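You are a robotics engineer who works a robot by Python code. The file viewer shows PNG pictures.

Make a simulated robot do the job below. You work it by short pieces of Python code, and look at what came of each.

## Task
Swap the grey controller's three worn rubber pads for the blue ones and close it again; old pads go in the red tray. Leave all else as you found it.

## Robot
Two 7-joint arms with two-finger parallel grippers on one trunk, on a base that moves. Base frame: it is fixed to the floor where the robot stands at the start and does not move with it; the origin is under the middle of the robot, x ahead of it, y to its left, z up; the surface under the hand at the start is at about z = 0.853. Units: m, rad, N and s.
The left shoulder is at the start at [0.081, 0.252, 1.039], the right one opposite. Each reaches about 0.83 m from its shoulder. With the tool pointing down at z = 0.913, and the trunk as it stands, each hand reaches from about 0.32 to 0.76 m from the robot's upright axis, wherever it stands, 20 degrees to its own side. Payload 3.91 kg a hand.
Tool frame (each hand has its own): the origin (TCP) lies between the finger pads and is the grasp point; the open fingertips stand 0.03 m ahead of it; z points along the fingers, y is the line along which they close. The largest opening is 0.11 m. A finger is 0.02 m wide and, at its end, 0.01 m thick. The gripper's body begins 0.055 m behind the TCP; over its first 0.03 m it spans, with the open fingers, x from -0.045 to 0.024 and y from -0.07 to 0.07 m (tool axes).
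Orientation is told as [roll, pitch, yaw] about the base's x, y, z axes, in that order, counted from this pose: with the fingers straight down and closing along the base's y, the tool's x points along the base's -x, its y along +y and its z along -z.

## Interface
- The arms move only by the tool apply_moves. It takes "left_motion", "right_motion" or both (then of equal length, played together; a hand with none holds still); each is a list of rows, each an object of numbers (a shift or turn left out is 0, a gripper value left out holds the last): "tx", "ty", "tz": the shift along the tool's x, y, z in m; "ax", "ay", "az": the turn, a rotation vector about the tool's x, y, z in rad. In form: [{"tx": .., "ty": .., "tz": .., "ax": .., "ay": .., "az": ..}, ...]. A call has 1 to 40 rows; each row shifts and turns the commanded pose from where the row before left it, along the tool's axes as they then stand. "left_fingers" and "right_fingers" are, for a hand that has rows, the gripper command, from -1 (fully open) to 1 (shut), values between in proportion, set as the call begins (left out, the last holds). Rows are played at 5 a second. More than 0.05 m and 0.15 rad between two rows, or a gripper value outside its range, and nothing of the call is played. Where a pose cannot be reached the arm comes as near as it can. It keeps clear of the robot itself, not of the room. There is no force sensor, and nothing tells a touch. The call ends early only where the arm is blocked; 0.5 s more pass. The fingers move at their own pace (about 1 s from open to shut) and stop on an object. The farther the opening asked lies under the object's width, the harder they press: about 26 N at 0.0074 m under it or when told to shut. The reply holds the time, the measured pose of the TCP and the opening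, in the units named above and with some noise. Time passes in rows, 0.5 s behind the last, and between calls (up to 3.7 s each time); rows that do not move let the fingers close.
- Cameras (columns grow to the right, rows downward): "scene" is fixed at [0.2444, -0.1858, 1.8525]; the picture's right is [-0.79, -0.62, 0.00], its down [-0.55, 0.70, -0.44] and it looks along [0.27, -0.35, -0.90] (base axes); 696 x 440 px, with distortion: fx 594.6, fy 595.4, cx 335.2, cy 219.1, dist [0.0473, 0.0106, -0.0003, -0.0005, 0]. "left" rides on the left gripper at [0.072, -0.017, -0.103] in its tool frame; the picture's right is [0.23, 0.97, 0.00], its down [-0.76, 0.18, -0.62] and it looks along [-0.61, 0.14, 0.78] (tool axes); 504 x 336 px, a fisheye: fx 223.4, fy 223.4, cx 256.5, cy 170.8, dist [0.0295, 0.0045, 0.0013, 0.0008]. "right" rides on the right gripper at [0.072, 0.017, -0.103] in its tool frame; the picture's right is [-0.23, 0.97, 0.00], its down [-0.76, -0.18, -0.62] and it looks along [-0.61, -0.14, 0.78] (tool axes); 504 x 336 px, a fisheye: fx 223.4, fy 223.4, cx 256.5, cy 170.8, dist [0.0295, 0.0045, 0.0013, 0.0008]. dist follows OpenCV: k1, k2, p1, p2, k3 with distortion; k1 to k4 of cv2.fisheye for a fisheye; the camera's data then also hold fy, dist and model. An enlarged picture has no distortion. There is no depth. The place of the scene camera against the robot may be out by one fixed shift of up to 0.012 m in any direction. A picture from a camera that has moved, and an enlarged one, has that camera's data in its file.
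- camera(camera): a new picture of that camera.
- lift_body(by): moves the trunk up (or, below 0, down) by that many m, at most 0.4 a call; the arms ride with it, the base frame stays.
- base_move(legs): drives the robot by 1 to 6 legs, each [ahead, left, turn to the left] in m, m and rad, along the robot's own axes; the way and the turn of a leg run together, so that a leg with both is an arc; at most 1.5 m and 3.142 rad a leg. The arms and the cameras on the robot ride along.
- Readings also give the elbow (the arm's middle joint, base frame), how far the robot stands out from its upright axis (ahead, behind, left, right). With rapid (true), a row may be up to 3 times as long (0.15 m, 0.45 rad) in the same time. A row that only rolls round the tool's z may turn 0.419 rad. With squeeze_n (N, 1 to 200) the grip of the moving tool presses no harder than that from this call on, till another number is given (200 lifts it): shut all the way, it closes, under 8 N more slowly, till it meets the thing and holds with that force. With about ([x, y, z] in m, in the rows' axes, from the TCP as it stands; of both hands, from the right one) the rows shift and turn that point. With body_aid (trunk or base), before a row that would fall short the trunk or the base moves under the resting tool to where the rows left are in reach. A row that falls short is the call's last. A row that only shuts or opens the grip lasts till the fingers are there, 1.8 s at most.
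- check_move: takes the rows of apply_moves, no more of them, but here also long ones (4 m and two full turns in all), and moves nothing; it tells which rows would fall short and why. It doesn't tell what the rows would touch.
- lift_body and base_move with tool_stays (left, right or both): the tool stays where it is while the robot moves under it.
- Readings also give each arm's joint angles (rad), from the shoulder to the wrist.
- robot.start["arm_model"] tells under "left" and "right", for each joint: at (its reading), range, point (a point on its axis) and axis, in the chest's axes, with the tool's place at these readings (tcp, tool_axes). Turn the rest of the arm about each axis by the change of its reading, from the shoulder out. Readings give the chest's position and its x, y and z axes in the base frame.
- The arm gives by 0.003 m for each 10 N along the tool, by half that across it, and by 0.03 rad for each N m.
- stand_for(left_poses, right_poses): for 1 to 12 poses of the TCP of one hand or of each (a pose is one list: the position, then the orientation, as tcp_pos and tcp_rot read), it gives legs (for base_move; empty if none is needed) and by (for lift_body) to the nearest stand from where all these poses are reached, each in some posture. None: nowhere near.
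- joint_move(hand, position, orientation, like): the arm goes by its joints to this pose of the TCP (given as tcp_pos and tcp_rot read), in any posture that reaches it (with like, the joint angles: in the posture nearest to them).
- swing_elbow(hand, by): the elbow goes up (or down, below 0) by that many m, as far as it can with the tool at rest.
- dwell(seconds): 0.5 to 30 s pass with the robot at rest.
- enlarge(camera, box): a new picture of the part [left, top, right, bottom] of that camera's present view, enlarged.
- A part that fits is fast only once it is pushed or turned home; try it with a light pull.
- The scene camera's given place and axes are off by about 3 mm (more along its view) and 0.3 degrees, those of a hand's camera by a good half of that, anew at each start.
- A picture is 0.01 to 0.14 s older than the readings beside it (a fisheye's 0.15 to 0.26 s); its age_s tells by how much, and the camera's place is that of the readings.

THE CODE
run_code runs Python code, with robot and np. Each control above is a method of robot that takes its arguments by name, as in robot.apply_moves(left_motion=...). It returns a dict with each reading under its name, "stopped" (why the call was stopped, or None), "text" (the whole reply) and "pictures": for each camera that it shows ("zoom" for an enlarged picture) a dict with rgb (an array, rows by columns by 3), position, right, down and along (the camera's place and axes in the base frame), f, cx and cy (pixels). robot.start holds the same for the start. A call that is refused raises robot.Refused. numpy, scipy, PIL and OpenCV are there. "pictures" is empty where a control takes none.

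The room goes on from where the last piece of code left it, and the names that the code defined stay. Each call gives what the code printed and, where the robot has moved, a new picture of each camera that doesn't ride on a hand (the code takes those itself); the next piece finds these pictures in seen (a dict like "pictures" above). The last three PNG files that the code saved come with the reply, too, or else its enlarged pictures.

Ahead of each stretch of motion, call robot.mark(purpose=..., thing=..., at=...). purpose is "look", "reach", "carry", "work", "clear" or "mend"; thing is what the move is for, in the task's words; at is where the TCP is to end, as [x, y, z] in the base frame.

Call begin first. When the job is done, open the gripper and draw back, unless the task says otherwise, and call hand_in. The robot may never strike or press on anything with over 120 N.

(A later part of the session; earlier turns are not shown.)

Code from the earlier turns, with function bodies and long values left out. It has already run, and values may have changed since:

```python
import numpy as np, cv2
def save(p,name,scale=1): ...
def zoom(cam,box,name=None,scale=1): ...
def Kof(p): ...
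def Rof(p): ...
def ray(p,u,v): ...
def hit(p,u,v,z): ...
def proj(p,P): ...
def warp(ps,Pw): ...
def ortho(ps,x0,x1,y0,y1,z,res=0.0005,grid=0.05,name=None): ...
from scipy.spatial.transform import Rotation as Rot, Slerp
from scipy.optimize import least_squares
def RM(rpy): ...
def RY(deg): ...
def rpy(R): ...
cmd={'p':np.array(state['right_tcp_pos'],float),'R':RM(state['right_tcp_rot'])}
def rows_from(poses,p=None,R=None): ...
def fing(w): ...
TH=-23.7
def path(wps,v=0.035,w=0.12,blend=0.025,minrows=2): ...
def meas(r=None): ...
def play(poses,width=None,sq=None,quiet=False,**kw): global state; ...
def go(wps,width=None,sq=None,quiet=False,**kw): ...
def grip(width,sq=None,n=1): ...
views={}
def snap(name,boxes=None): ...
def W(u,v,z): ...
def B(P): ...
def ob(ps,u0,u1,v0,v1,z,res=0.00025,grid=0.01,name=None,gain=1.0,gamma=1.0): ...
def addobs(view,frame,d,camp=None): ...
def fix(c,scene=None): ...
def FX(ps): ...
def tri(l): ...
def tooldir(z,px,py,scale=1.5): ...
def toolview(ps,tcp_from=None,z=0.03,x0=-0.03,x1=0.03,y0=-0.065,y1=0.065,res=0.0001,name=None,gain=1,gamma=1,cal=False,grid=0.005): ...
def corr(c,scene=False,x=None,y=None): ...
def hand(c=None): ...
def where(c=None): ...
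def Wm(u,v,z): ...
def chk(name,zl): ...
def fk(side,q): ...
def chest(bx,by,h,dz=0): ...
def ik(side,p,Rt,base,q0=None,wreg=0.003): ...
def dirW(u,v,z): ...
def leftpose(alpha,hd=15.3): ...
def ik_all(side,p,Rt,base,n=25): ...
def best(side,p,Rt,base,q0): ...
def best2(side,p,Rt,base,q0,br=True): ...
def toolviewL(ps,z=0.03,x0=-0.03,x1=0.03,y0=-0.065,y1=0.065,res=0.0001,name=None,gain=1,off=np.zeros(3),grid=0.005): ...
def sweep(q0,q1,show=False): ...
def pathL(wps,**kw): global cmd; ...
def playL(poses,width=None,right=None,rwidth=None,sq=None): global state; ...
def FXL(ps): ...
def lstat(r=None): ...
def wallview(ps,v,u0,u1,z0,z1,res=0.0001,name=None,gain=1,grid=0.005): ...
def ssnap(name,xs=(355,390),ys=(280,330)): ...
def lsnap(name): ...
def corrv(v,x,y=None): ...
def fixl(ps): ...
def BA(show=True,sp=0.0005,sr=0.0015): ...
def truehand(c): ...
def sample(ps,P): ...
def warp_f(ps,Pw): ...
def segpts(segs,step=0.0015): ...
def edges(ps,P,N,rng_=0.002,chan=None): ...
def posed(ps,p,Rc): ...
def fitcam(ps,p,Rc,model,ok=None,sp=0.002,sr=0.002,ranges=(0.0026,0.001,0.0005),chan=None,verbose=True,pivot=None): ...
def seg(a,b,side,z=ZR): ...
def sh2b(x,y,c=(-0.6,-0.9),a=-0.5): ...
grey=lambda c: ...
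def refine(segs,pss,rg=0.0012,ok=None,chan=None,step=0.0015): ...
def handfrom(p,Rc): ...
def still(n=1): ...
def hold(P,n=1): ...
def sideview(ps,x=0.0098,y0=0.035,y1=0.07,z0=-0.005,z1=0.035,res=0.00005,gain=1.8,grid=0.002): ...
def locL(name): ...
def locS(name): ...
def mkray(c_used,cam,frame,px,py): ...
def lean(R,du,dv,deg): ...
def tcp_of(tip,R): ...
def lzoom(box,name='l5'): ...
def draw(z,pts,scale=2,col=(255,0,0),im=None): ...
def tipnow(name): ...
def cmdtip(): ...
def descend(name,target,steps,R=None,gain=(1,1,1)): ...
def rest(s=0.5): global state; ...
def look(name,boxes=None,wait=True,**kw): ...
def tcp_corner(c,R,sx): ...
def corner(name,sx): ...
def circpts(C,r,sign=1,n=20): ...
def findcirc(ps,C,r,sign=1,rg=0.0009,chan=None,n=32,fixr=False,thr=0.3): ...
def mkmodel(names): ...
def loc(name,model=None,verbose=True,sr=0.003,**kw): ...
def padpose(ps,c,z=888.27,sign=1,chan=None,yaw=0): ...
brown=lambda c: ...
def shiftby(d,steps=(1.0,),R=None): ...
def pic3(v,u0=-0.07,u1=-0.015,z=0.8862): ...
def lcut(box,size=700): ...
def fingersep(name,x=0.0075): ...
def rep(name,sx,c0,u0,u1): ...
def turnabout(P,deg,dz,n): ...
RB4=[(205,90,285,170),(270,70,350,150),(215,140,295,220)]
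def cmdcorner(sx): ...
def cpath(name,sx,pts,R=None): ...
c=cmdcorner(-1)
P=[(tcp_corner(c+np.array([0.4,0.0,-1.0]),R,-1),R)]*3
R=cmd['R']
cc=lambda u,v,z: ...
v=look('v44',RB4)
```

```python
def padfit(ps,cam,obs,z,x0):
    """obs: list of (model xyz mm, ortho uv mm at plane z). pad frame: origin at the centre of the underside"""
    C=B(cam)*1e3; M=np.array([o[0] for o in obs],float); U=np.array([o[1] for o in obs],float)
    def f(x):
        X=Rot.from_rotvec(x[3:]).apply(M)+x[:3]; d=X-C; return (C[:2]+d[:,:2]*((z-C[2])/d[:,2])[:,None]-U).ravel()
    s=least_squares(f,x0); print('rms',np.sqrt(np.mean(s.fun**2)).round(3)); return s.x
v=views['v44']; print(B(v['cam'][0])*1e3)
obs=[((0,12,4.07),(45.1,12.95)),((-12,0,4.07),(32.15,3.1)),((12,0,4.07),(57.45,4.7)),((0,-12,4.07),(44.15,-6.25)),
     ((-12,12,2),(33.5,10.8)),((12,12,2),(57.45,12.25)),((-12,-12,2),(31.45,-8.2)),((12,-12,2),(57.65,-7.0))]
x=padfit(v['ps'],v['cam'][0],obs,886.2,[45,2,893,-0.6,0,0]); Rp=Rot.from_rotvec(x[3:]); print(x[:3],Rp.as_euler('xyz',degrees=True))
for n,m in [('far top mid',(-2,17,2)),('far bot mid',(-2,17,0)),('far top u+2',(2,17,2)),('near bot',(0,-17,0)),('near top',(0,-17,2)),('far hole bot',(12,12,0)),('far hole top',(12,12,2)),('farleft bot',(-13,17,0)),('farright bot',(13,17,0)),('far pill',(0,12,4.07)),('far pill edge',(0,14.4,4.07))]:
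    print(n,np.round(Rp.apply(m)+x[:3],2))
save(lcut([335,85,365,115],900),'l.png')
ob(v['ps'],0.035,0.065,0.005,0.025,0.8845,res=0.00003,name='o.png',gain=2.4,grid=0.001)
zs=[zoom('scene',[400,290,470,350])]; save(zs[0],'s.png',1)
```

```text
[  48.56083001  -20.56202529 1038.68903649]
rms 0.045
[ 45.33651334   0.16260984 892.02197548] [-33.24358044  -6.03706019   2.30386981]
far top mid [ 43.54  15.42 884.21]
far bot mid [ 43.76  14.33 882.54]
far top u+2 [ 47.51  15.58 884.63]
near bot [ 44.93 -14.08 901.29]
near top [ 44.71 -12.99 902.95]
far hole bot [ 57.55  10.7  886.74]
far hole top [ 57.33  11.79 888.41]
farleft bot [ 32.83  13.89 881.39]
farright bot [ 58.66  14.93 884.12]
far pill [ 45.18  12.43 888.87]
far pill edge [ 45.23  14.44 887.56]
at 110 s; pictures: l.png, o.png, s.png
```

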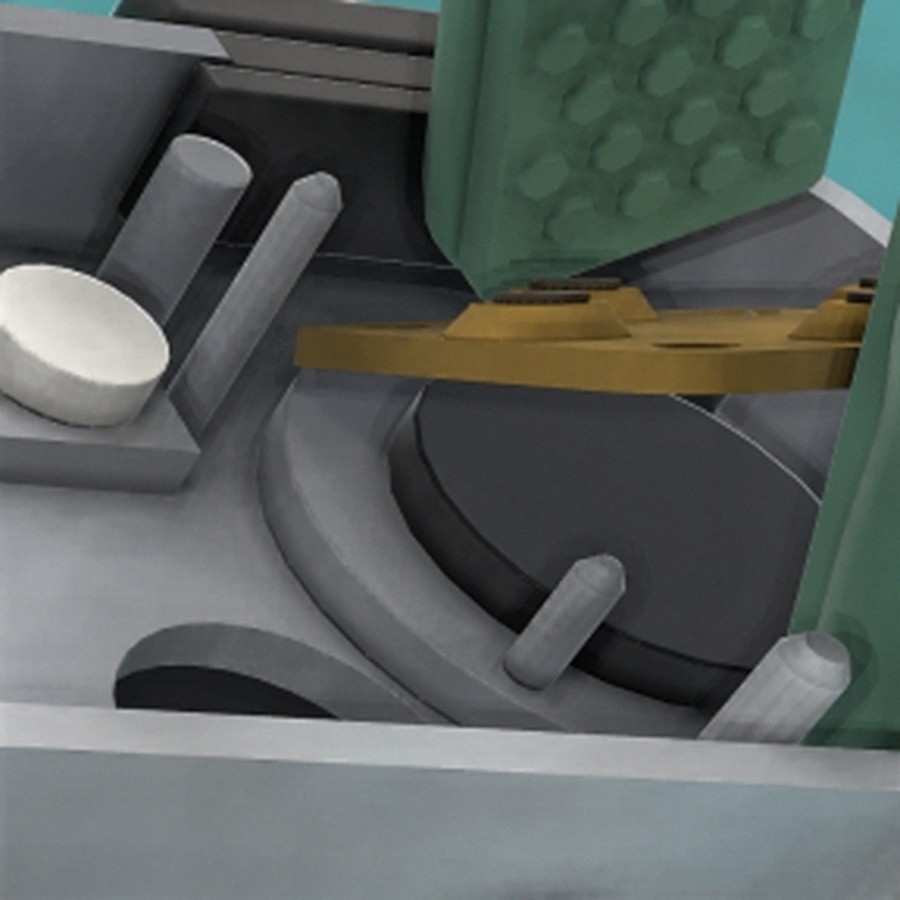

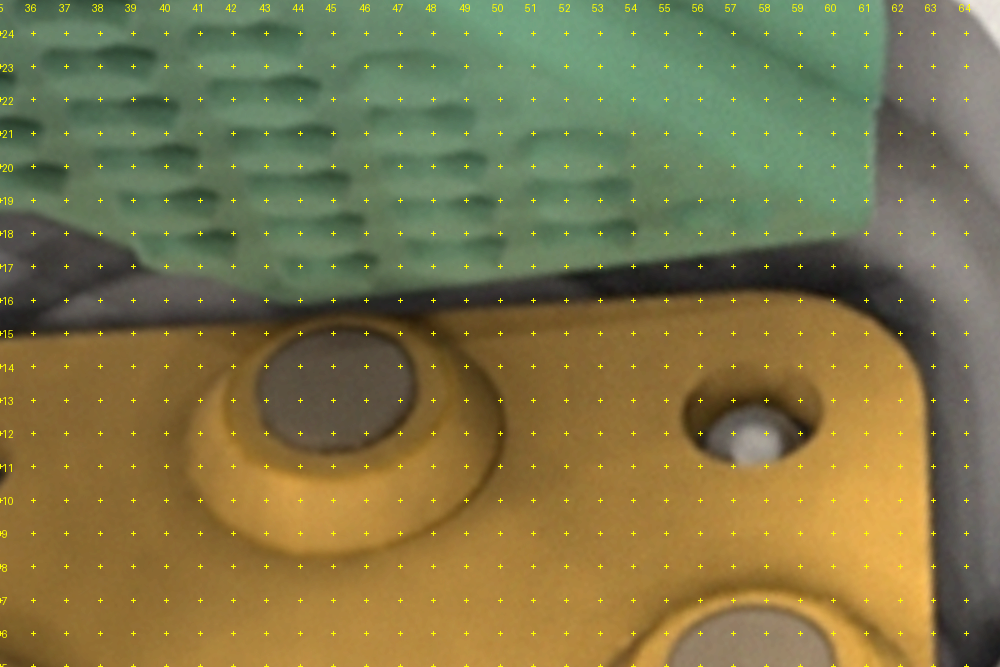

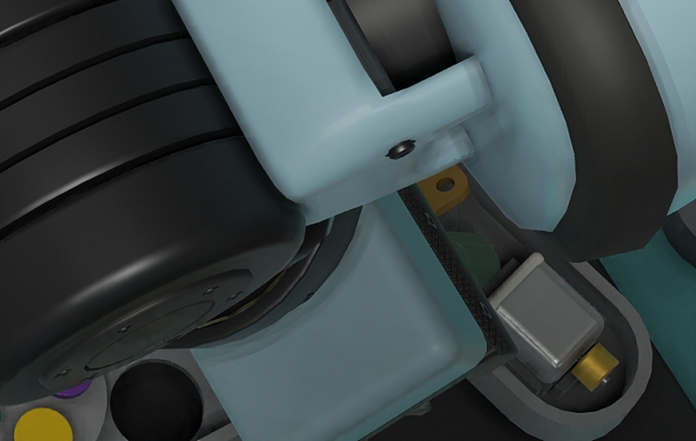

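```python
ph,Rt=views['v44']['hand']
for s in (1,-1): print(np.round(B(ph+Rt@np.array([-0.01,s*0.0171,0.0305]))*1e3,2))
robot.mark(purpose='reach',thing='worn right rubber pad',at=[float(x) for x in cc(43.6,0.5,885.4)[0]])
play([cc(44.0,-0.3,883.8),cc(43.6,0.5,885.4)])
save(lcut([310,80,380,150],900),'l0.png')
v=look('v45',RB4); print('corner',corner('v45',-1),'cmd',cmdcorner(-1))
ob(v['ps'],0.02,0.075,-0.035,0.035,0.8862,res=0.00008,name='o.png',gain=2.0,grid=0.002)
```

```text
[ 43.08 -19.15 884.03]
[ 43.39  15.05 884.46]
t 110.6 n 2 tcp [ 0.3007 -0.5108  0.9175] rot deg [ 0.06 30.02 65.37] err mm [-1.84  1.27  0.69] w 0.0338 q [2.672, 1.108, -2.023, 2.232, 1.733, -1.972, -0.051]
t 111.1 read tip [ 51.5  -2.  891.6] w 0.0338 [2.67, 1.108, -2.023, 2.231, 1.735, -1.972, -0.051]
  edges 136 inl 131 med mm 0.014 corr [-0.34  0.7  -0.16 -1.1  -5.49  2.43]
v45 tip [ 51.47  -2.1  889.98] minus cmd [-0.54 -2.46 -0.86] yaw 89.06 rot err [-0.29  0.06  0.01]
corner [ 43.06552702  -1.95695129 884.53391782] cmd [ 43.6   0.5 885.4]
at 111 s; pictures: scene, l0.png, o.png
```

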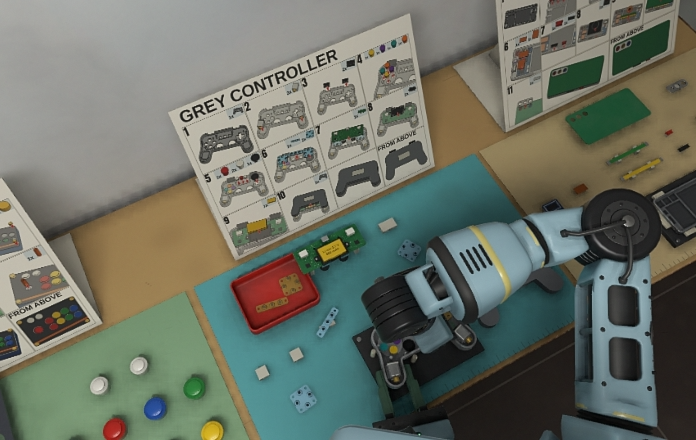

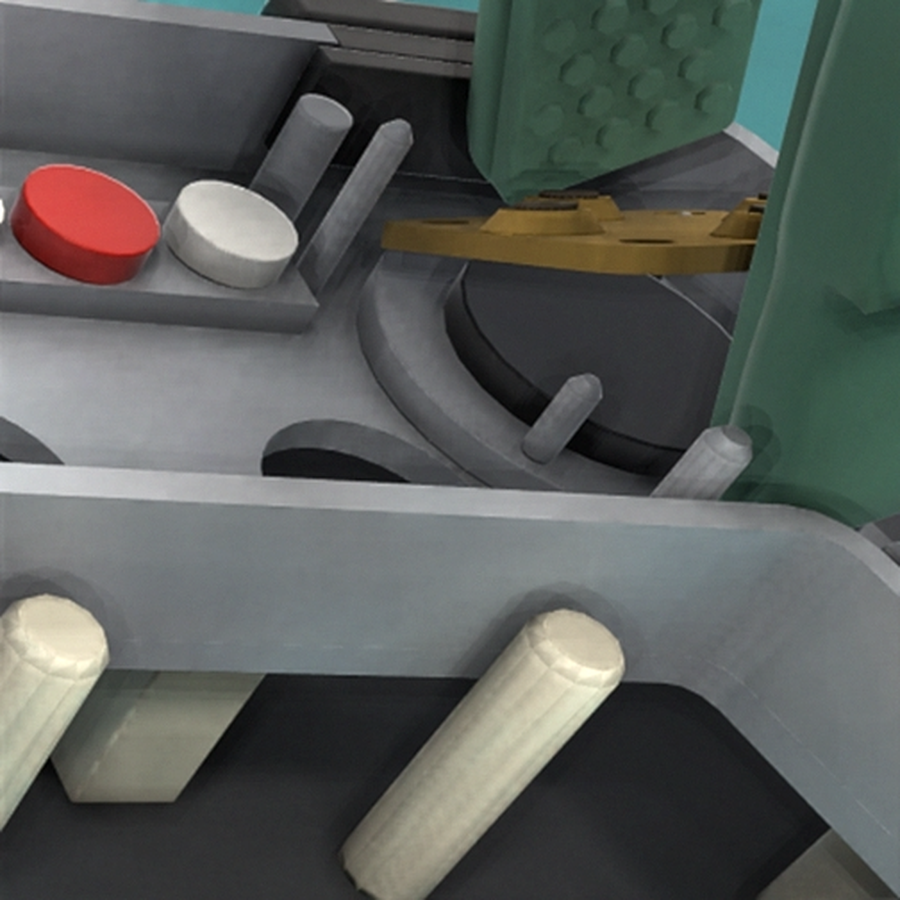

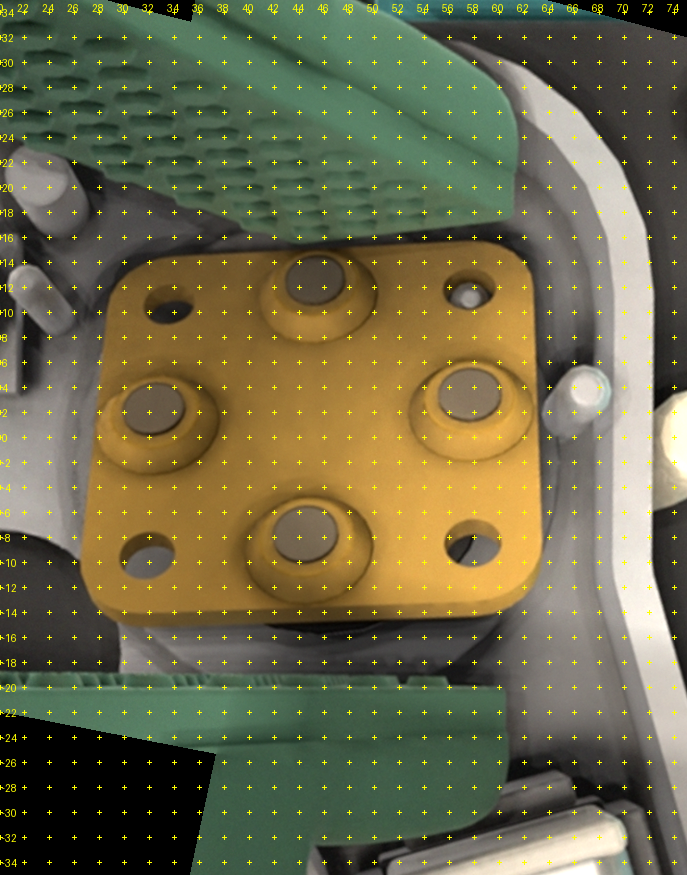

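```python
robot.mark(purpose='reach',thing='worn right rubber pad',at=[float(x) for x in cmd['p']])
grip(0.0262,sq=12,n=2)
save(lcut([310,80,380,150],900),'l0.png')
v=look('v46',RB4); print('corner',corner('v46',-1),'cmd',cmdcorner(-1))
ob(v['ps'],0.02,0.075,-0.035,0.035,0.8862,res=0.00008,name='o.png',gain=2.0,grid=0.002)
```

```text
t 111.9 n 2 tcp [ 0.305  -0.5119  0.9189] rot deg [-0.4  30.14 65.15] err mm [2.46 0.17 2.09] w 0.0259 q [2.672, 1.107, -2.021, 2.229, 1.726, -1.974, -0.052]
t 112.4 read tip [ 51.    2.5 893. ] w 0.026 [2.672, 1.107, -2.021, 2.229, 1.726, -1.974, -0.052]
  edges 130 inl 124 med mm 0.015 corr [-1.42 -0.42 -0.26  0.26 -0.69  7.18]
v46 tip [ 51.08   1.55 890.97] minus cmd [-0.93  1.19  0.14] yaw 89.23 rot err [ 0.31  0.06 -0.14]
corner [ 42.67192921   1.6663788  885.5319332 ] cmd [ 43.6   0.5 885.4]
at 112 s; pictures: scene, l0.png, o.png
```

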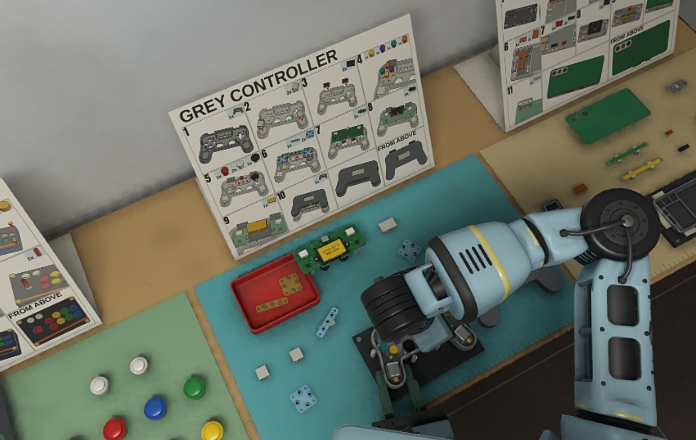

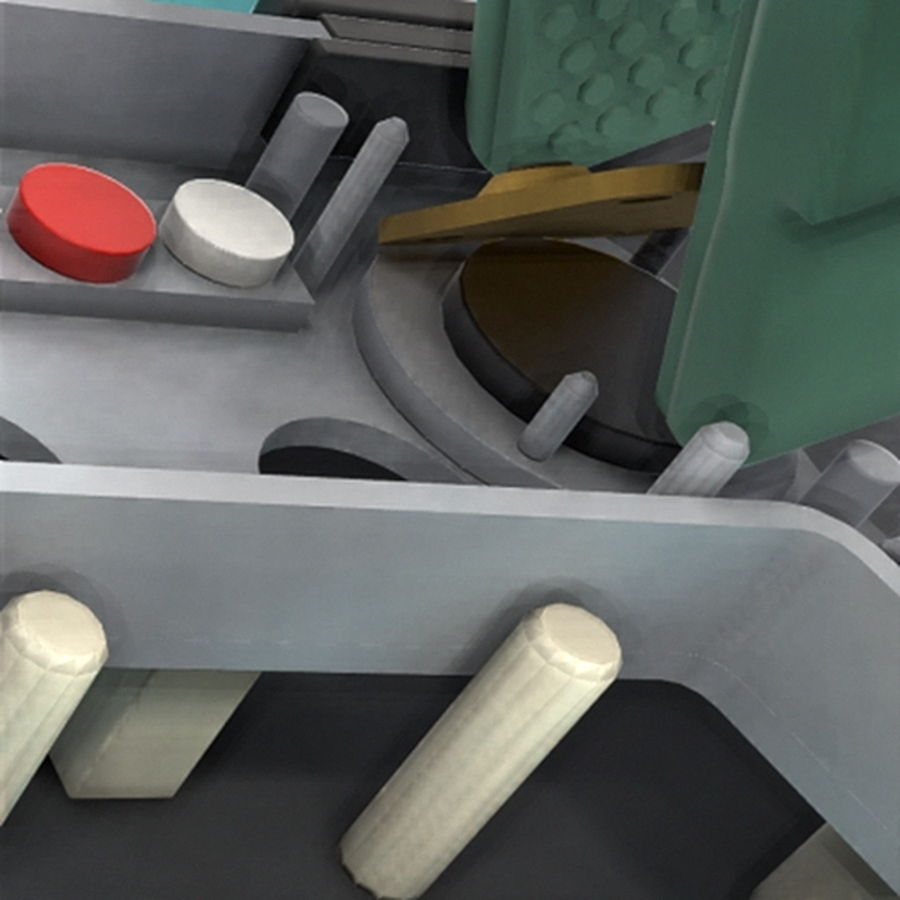

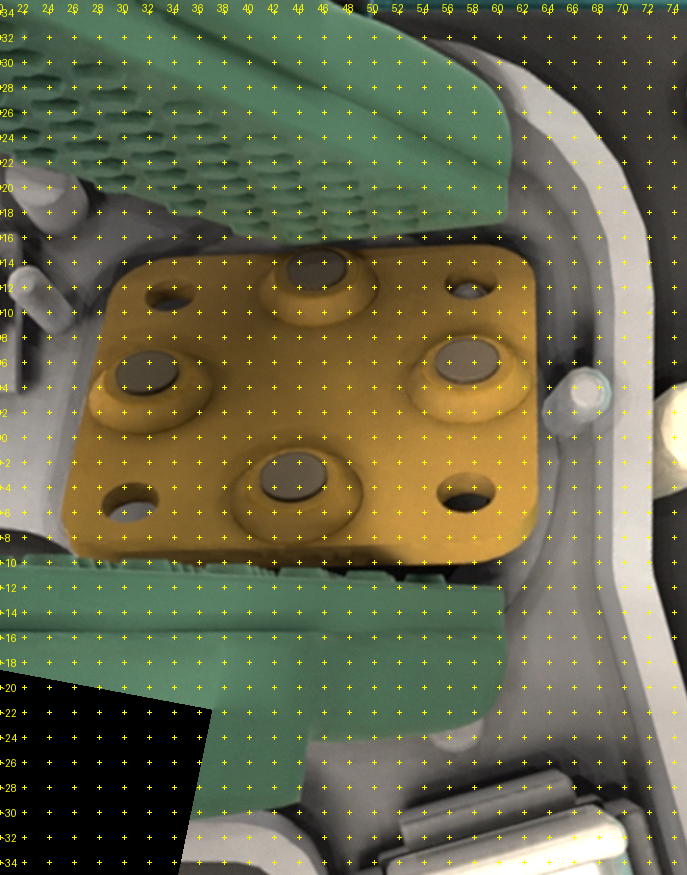

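```python
v=views['v46']
ob(v['ps'],0.024,0.066,-0.013,0.019,0.8862,res=0.00004,name='o.png',gain=2.4,grid=0.001)
obs=[((0,12,4.07),(45.35,13.4)),((-12,0,4.07),(31.8,5.2)),((12,0,4.07),(57.35,6.3)),((0,-12,4.07),(43.5,-3.1)),
     ((-12,12,2),(33.55,11.3)),((12,12,2),(57.6,12.15)),((-12,-12,2),(30.45,-5.05)),((12,-12,2),(57.25,-4.5))]
x=padfit(v['ps'],v['cam'][0],obs,886.2,[45,2,893,-0.6,0,0]); Rp=Rot.from_rotvec(x[3:]); print(x[:3],Rp.as_euler('xyz',degrees=True))
def report(x):
  Rp=Rot.from_rotvec(x[3:])
  for n,m in [('far top mid',(-2,17,2)),('far bot mid',(-2,17,0)),('near bot',(0,-17,0)),('near bot L',(-13,-17,0)),('near bot R',(13,-17,0)),('near top',(0,-17,2)),('far hole bot',(12,12,0)),('far hole top',(12,12,2)),('farleft bot',(-13,17,0)),('farright bot',(13,17,0)),('far pill',(0,12,4.07)),('far pill edge',(0,14.4,4.07)),('dome shoulder',(0,15.4,3.6))]:
    print(n,np.round(Rp.apply(m)+x[:3],2))
report(x)
ph,Rt=v['hand']
for s in (1,-1): print(np.round(B(ph+Rt@np.array([-0.01,s*0.013,0.0305]))*1e3,2))
save(lcut([335,80,370,115],900),'l.png')
```

```text
rms 0.066
[ 45.07024229   1.39454009 893.89057287] [-42.93496533  -5.65552932   1.11980445]
far top mid [ 43.81  15.18 883.63]
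far bot mid [ 43.98  13.82 882.17]
near bot [ 44.17 -11.07 905.41]
near bot L [ 31.24 -11.32 904.13]
near bot R [ 57.11 -10.82 906.7 ]
near top [ 44.    -9.71 906.87]
far hole bot [ 57.64  10.43 886.94]
far hole top [ 57.47  11.79 888.4 ]
farleft bot [ 33.03  13.61 881.09]
farright bot [ 58.9   14.11 883.65]
far pill [ 45.36  12.96 888.72]
far pill edge [ 45.48  14.72 887.09]
dome shoulder [ 45.58  15.13 886.07]
[ 42.56 -11.33 885.43]
[ 42.79  14.67 885.63]
at 112 s; pictures: o.png, l.png
```

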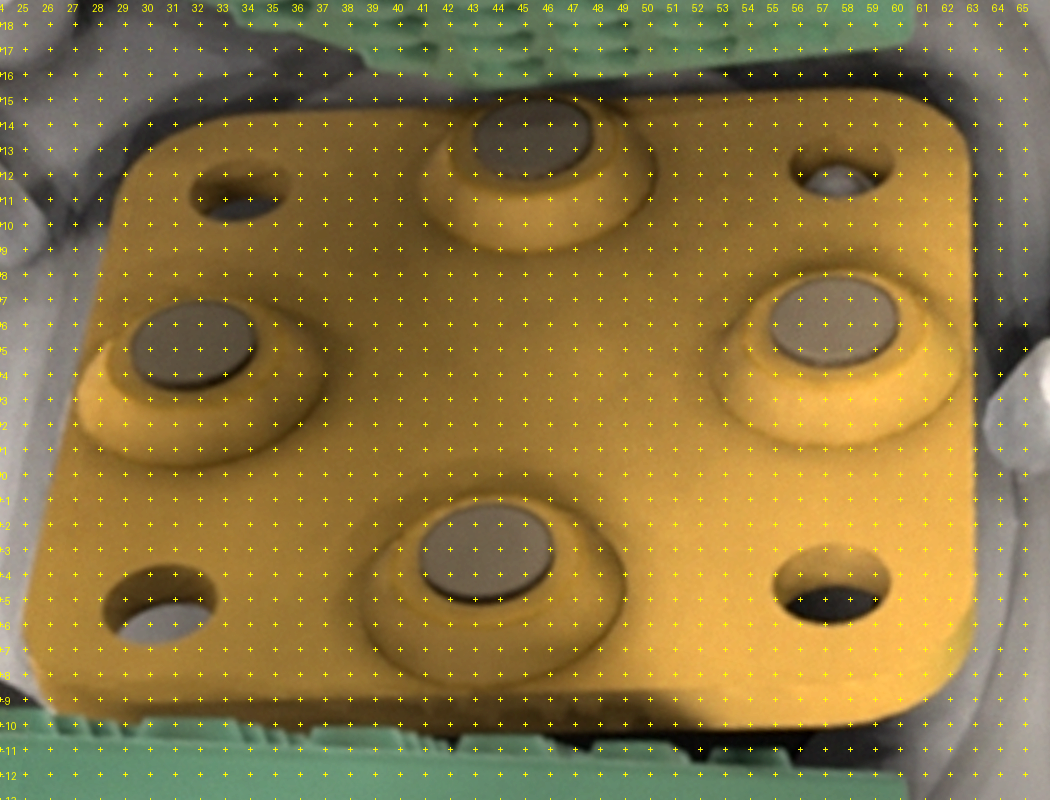

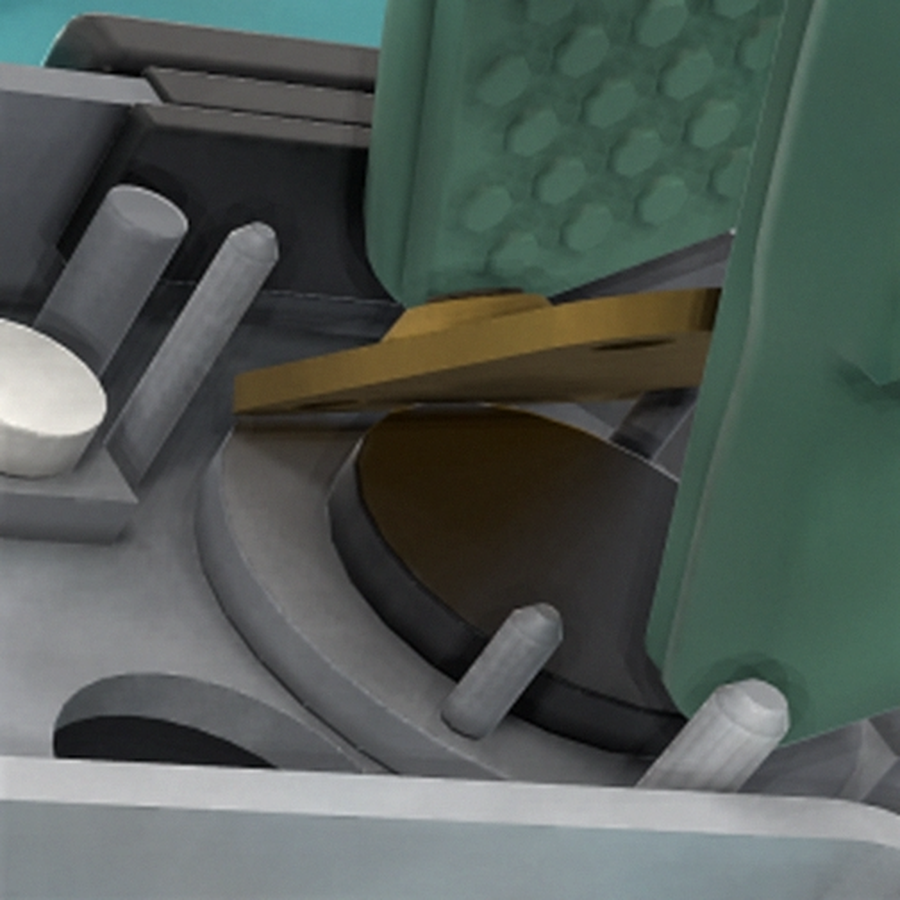

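```python
robot.mark(purpose='mend',thing='worn right rubber pad (stand it up to pinch it flat)',at=[float(x) for x in cc(43.6,14.0,894.0)[0]])
play([cc(43.6,0.5,887),cc(43.6,0.5,890),cc(43.6,0.6,893),cc(43.6,2.0,894.0),cc(43.6,4.5,894.0),cc(43.6,7.0,894.0)])
v=look('v47',RB4); print('corner',corner('v47',-1),'cmd',cmdcorner(-1))
ob(v['ps'],0.02,0.075,-0.025,0.035,0.8862,res=0.00008,name='o.png',gain=2.0,grid=0.002)
save(lcut([310,65,380,135],900),'l.png')
```

```text
t 114.0 n 6 tcp [ 0.3083 -0.515   0.9259] rot deg [-0.17 30.19 65.26] err mm [-0.19 -0.32  0.49] w 0.0259 q [2.681, 1.108, -2.009, 2.208, 1.737, -1.993, -0.075]
t 114.5 read tip [ 52.7   6.9 899.8] w 0.0259 [2.681, 1.11, -2.009, 2.21, 1.735, -1.993, -0.077]
  edges 156 inl 148 med mm 0.016 corr [-1.48  0.6  -0.87  0.66 -0.69  6.51]
v47 tip [ 52.54   5.83 898.69] minus cmd [ 0.53 -1.04 -0.75] yaw 89.36 rot err [ 0.13  0.13 -0.25]
corner [ 44.13945152   5.92151106 893.23491295] cmd [ 43.6   7.  894. ]
at 114 s; pictures: scene, o.png, l.png
```

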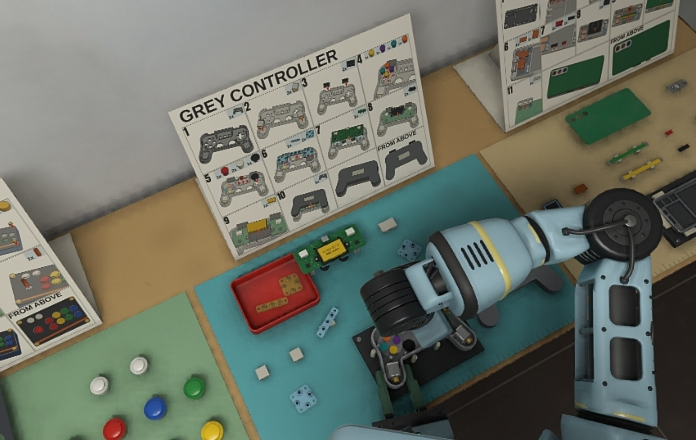

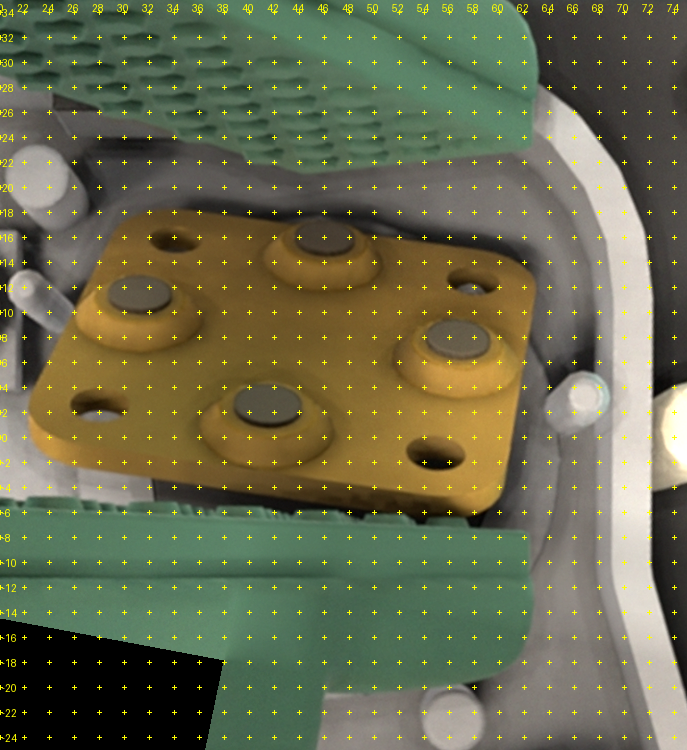

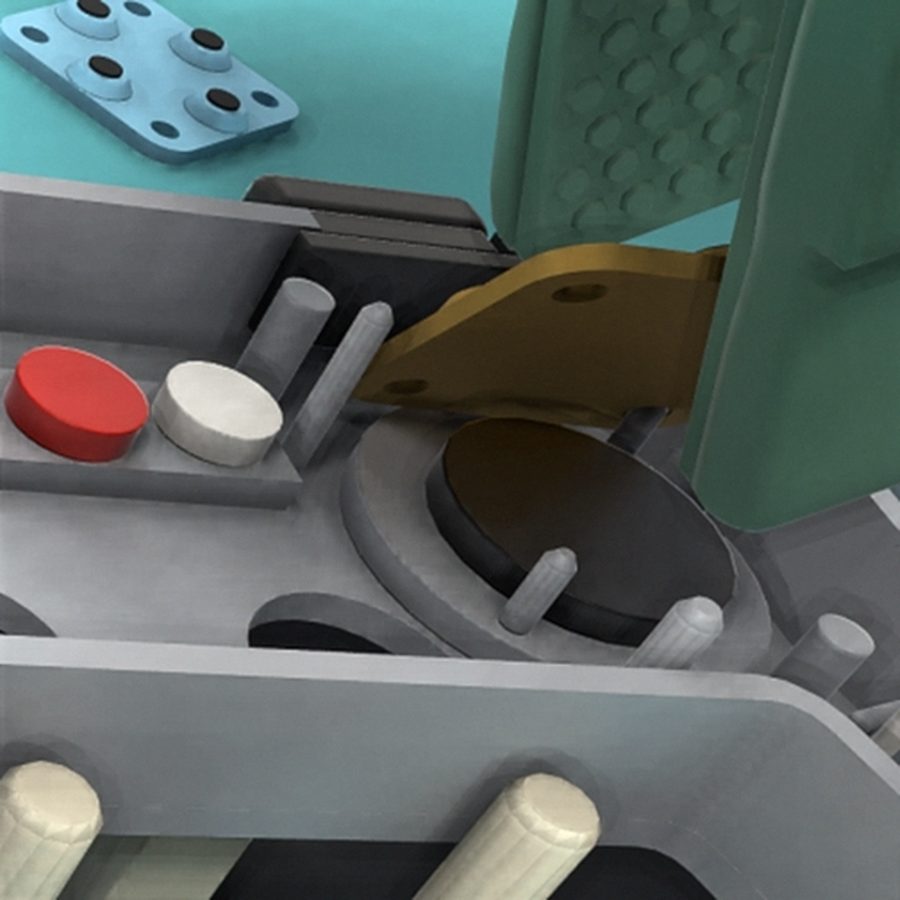

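```python
v=views['v47']
obs=[((0,12,4.07),(46.05,16.1)),((-12,0,4.07),(31.2,11.45)),((12,0,4.07),(56.7,7.85)),((0,-12,4.07),(41.45,2.55)),
     ((-12,12,2),(34.0,15.75)),((12,12,2),(57.9,12.5)),((-12,-12,2),(27.85,2.5)),((12,-12,2),(54.9,-1.3))]
x=padfit(v['ps'],v['cam'][0],obs,886.2,[45,2,893,-0.8,0,0]); Rp=Rot.from_rotvec(x[3:]); print(x[:3],Rp.as_euler('xyz',degrees=True)); report(x)
```

```text
rms 0.042
[ 44.0234206    4.94033488 896.01302372] [-50.87006204  -4.21890487  -8.42381605]
far top mid [ 44.72  17.25 883.97]
far bot mid [ 44.58  15.7  882.71]
near bot [ 41.49  -5.53 909.16]
near bot L [ 28.67  -3.63 908.21]
near bot R [ 54.32  -7.43 910.12]
near top [ 41.63  -3.98 910.42]
far hole bot [ 57.65  10.58 887.61]
far hole top [ 57.78  12.13 888.87]
farleft bot [ 33.73  17.31 881.91]
farright bot [ 59.38  13.51 883.82]
far pill [ 46.09  15.48 889.29]
far pill edge [ 46.44  16.96 887.43]
dome shoulder [ 46.56  17.21 886.37]
at 114 s; pictures: none, as the robot has not moved
```

```python
robot.mark(purpose='mend',thing='worn right rubber pad (pinch it flat)',at=[float(x) for x in cc(43.6,16.5,894.2)[0]])
play([cc(43.6,9.5,894.2),cc(43.6,12.5,894.2),cc(43.6,15,894.2),cc(43.6,16.5,894.2)])
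save(lcut([310,60,380,130],900),'l0.png')
r=robot.camera(camera='right')['pictures']['right']
v=look('v48',RB4,wait=False); print('corner',corner('v48',-1),'cmd',cmdcorner(-1))
ob(v['ps'],0.015,0.075,-0.015,0.045,0.8862,res=0.00008,name='o.png',gain=2.0,grid=0.002)
```

```text
t 115.7 n 4 tcp [ 0.3156 -0.5181  0.9268] rot deg [-0.29 30.19 65.32] err mm [-1.59  0.4   1.19] w 0.0259 q [2.677, 1.098, -2.025, 2.175, 1.717, -1.981, -0.105]
  edges 178 inl 166 med mm 0.016 corr [-2.08  1.83  0.16  0.61 -0.88  7.91]
v48 tip [ 51.45  15.04 898.81] minus cmd [-0.56 -1.32 -0.83] yaw 89.45 rot err [ 0.12  0.16 -0.32]
corner [ 43.05856578  15.12000414 893.35116946] cmd [ 43.6  16.5 894.2]
at 116 s; pictures: scene, l0.png, o.png
```

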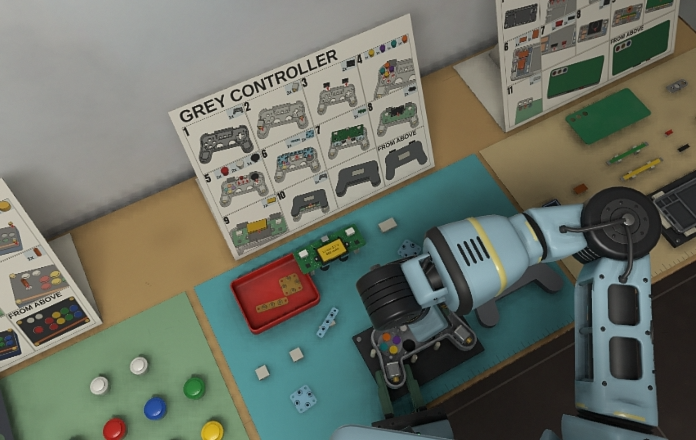

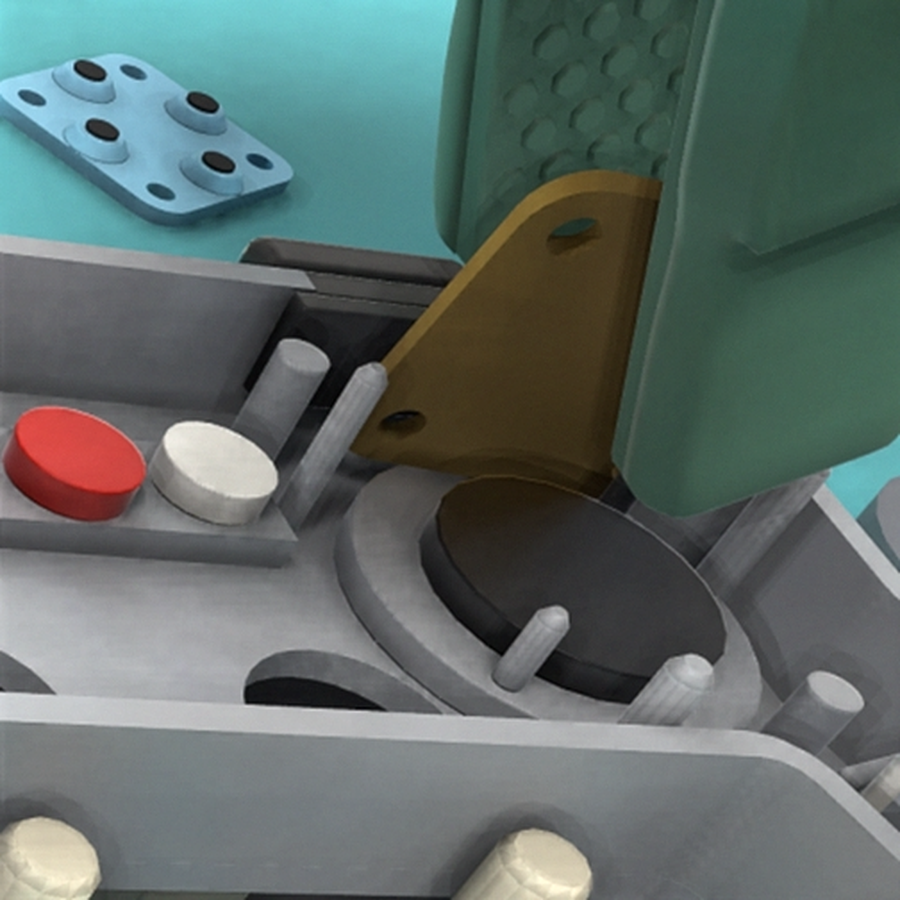

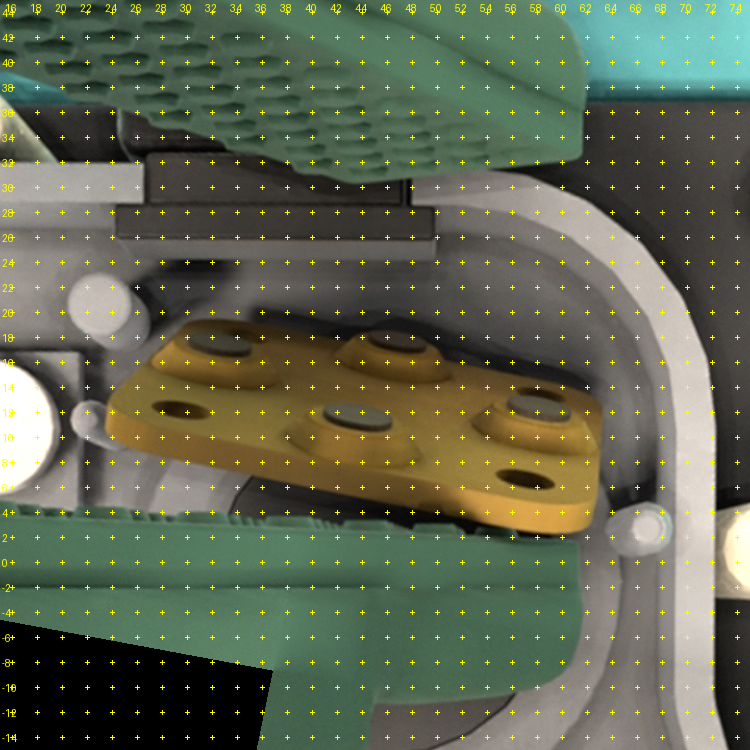

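```python
robot.mark(purpose='reach',thing='worn right rubber pad',at=[float(x) for x in cc(43.6,17.2,894.2)[0]])
play([cc(43.6,17.2,894.2)]*3,width=0.0,sq=6)
rest()
save(lcut([310,60,380,130],900),'l0.png')
v=look('v49',RB4,wait=False); print('corner',corner('v49',-1),'cmd',cmdcorner(-1))
ob(v['ps'],0.015,0.075,-0.015,0.045,0.8862,res=0.00008,name='o.png',gain=2.0,grid=0.002)
```

```text
t 117.9 n 3 tcp [ 0.3174 -0.5185  0.9269] rot deg [-0.17 29.91 65.32] err mm [-0.43  0.28  1.29] w 0.0033 q [2.676, 1.098, -2.021, 2.171, 1.716, -1.981, -0.108]
t 118.4 read tip [ 51.9  16.4 900.9] w 0.0033 [2.676, 1.098, -2.021, 2.171, 1.716, -1.981, -0.108]
  edges 105 inl 99 med mm 0.013 corr [ 0.43  1.39  0.4   0.01 -0.08  8.13]
v49 tip [ 51.3   16.72 899.28] minus cmd [-0.71 -0.35 -0.35] yaw 89.43 rot err [ 0.12  0.02 -0.31]
corner [ 42.88845909  16.80256112 893.84322805] cmd [ 43.6  17.2 894.2]
at 118 s; pictures: scene, l0.png, o.png
```

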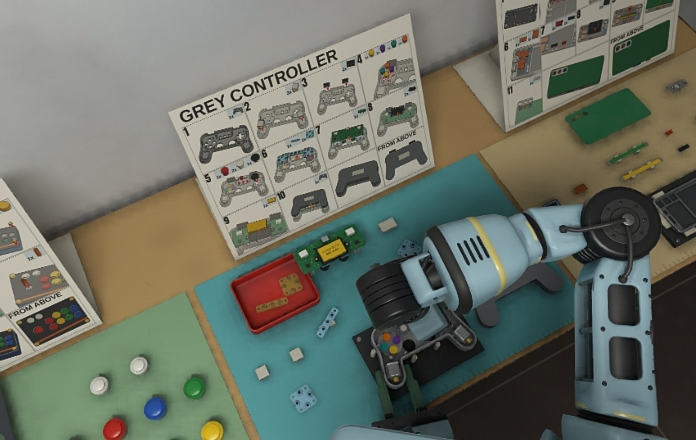

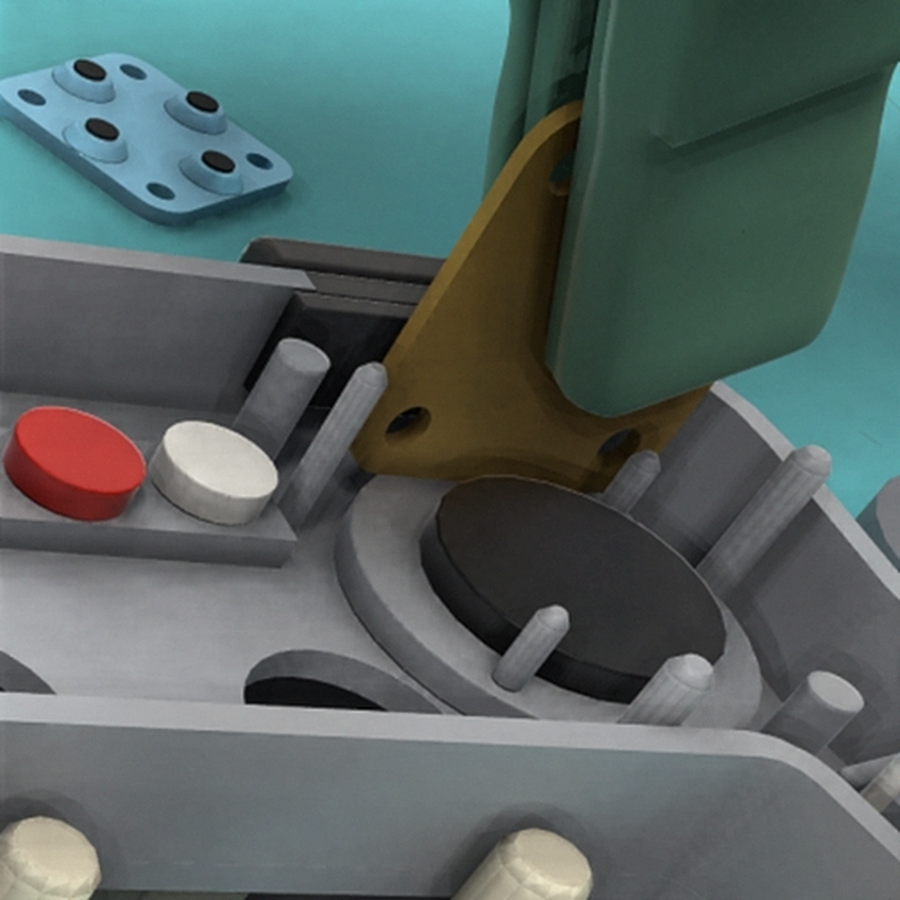

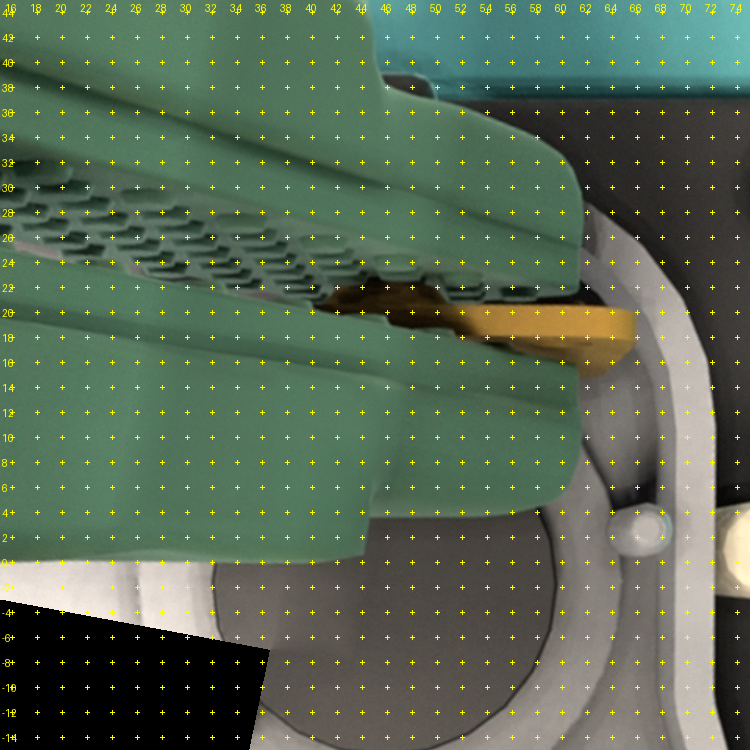

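```python
RD2=lean(RY(TH+85),-1,0,24)
wp=[(tcp_corner((43.6,17.2,935),R,-1),R),(tcp_corner((-190,168,925),RD2,-1),RD2),(tcp_corner((-198,177,871),RD2,-1),RD2)]
P=[cc(43.6,17.2,897),cc(43.6,17.2,903)]
keep=dict(cmd); cmd['p'],cmd['R']=P[-1]; P=P+path(wp,v=0.04,blend=0.02); cmd.update(keep)
t=robot.check_move(right_motion=rows_from(P))['text']; print(len(P),t)
if 'every row' in t:
    robot.mark(purpose='carry',thing='worn right rubber pad to the red tray',at=[float(x) for x in P[-1][0]])
    play(P)
    save(lcut([240,30,420,190],900),'l.png')
    r=robot.camera(camera='right')['pictures']['right']; save(r,'r.png',2)
```

```text
14 every row is in reach
t 121.7 n 14 tcp [ 0.5588 -0.3641  0.9033] rot deg [-2.01 23.72 60.68] err mm [-0.39  0.37  0.38] w 0.0033 q [2.393, 0.283, -1.974, 0.983, 1.754, -1.799, -0.417]
at 122 s; pictures: scene, l.png, r.png
```

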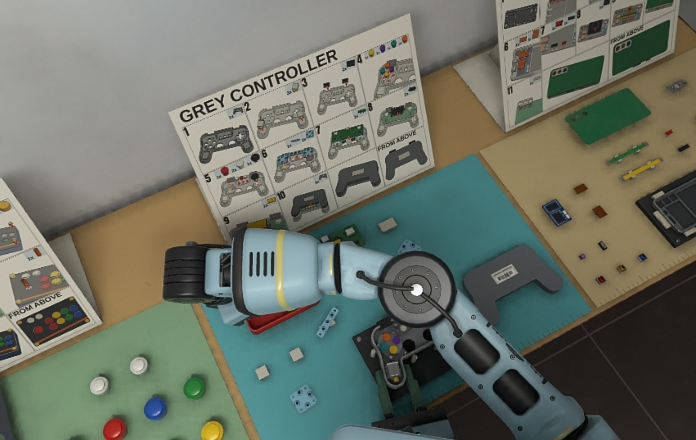

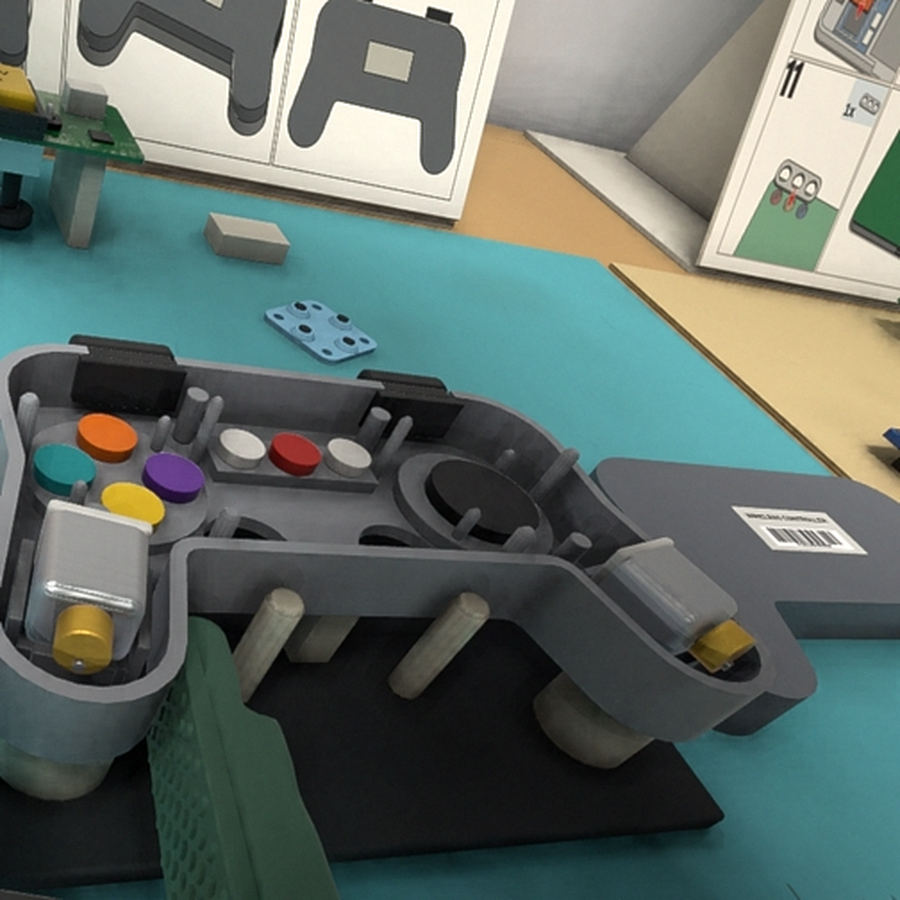

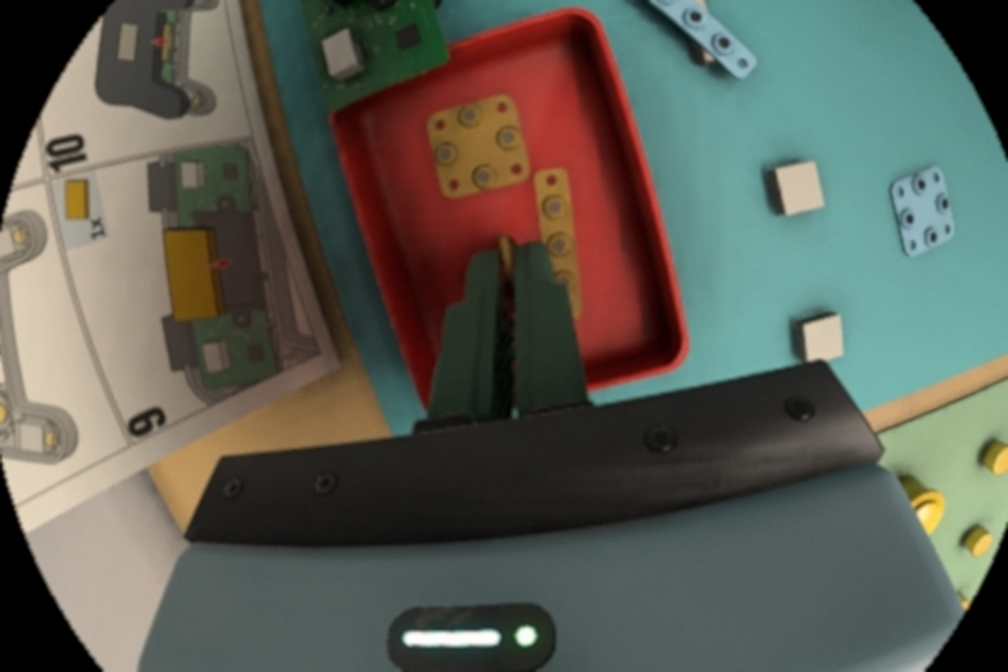

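```python
RA=RY(TH+96.5)
wp=[(tcp_corner((-198,174,905),RD2,-1),RD2),(tcp_of((-212,5,900),RA),RA),(tcp_of((-212,-6.5,866),RA),RA)]
P=path(wp,v=0.04,blend=0.02)
t=robot.check_move(right_motion=rows_from(P))['text']; print(len(P),t)
if 'every row' in t:
    robot.mark(purpose='clear',thing='worn right rubber pad in the red tray',at=[float(x) for x in cmd['p']])
    grip(0.042,sq=12,n=2)
    robot.mark(purpose='reach',thing='blue square pad (for the left seat)',at=[float(x) for x in tcp_of((-212,-6.5,853),RA)])
    play(P); rest()
    r=robot.camera(camera='right')['pictures']['right']; save(r,'r.png',2)
    zoom('scene',[215,235,345,345],'s.png')
```

```text
8 every row is in reach
t 122.6 n 2 tcp [ 0.5587 -0.3645  0.9035] rot deg [-2.01 23.72 60.68] err mm [-0.49 -0.03  0.58] w 0.0425 q [2.395, 0.284, -1.974, 0.984, 1.754, -1.799, -0.417]
t 124.7 n 8 tcp [ 0.3979 -0.2801  0.8964] rot deg [ 0.23  0.   72.48] err mm [1.64 1.17 0.4 ] w 0.0422 q [2.466, 0.63, -1.822, 1.946, 1.787, -1.422, 0.035]
t 125.2 read tip [-213.8   -5.7  866.4] w 0.0422 [2.466, 0.63, -1.822, 1.946, 1.787, -1.422, 0.033]
at 125 s; pictures: scene, r.png, s.png
```

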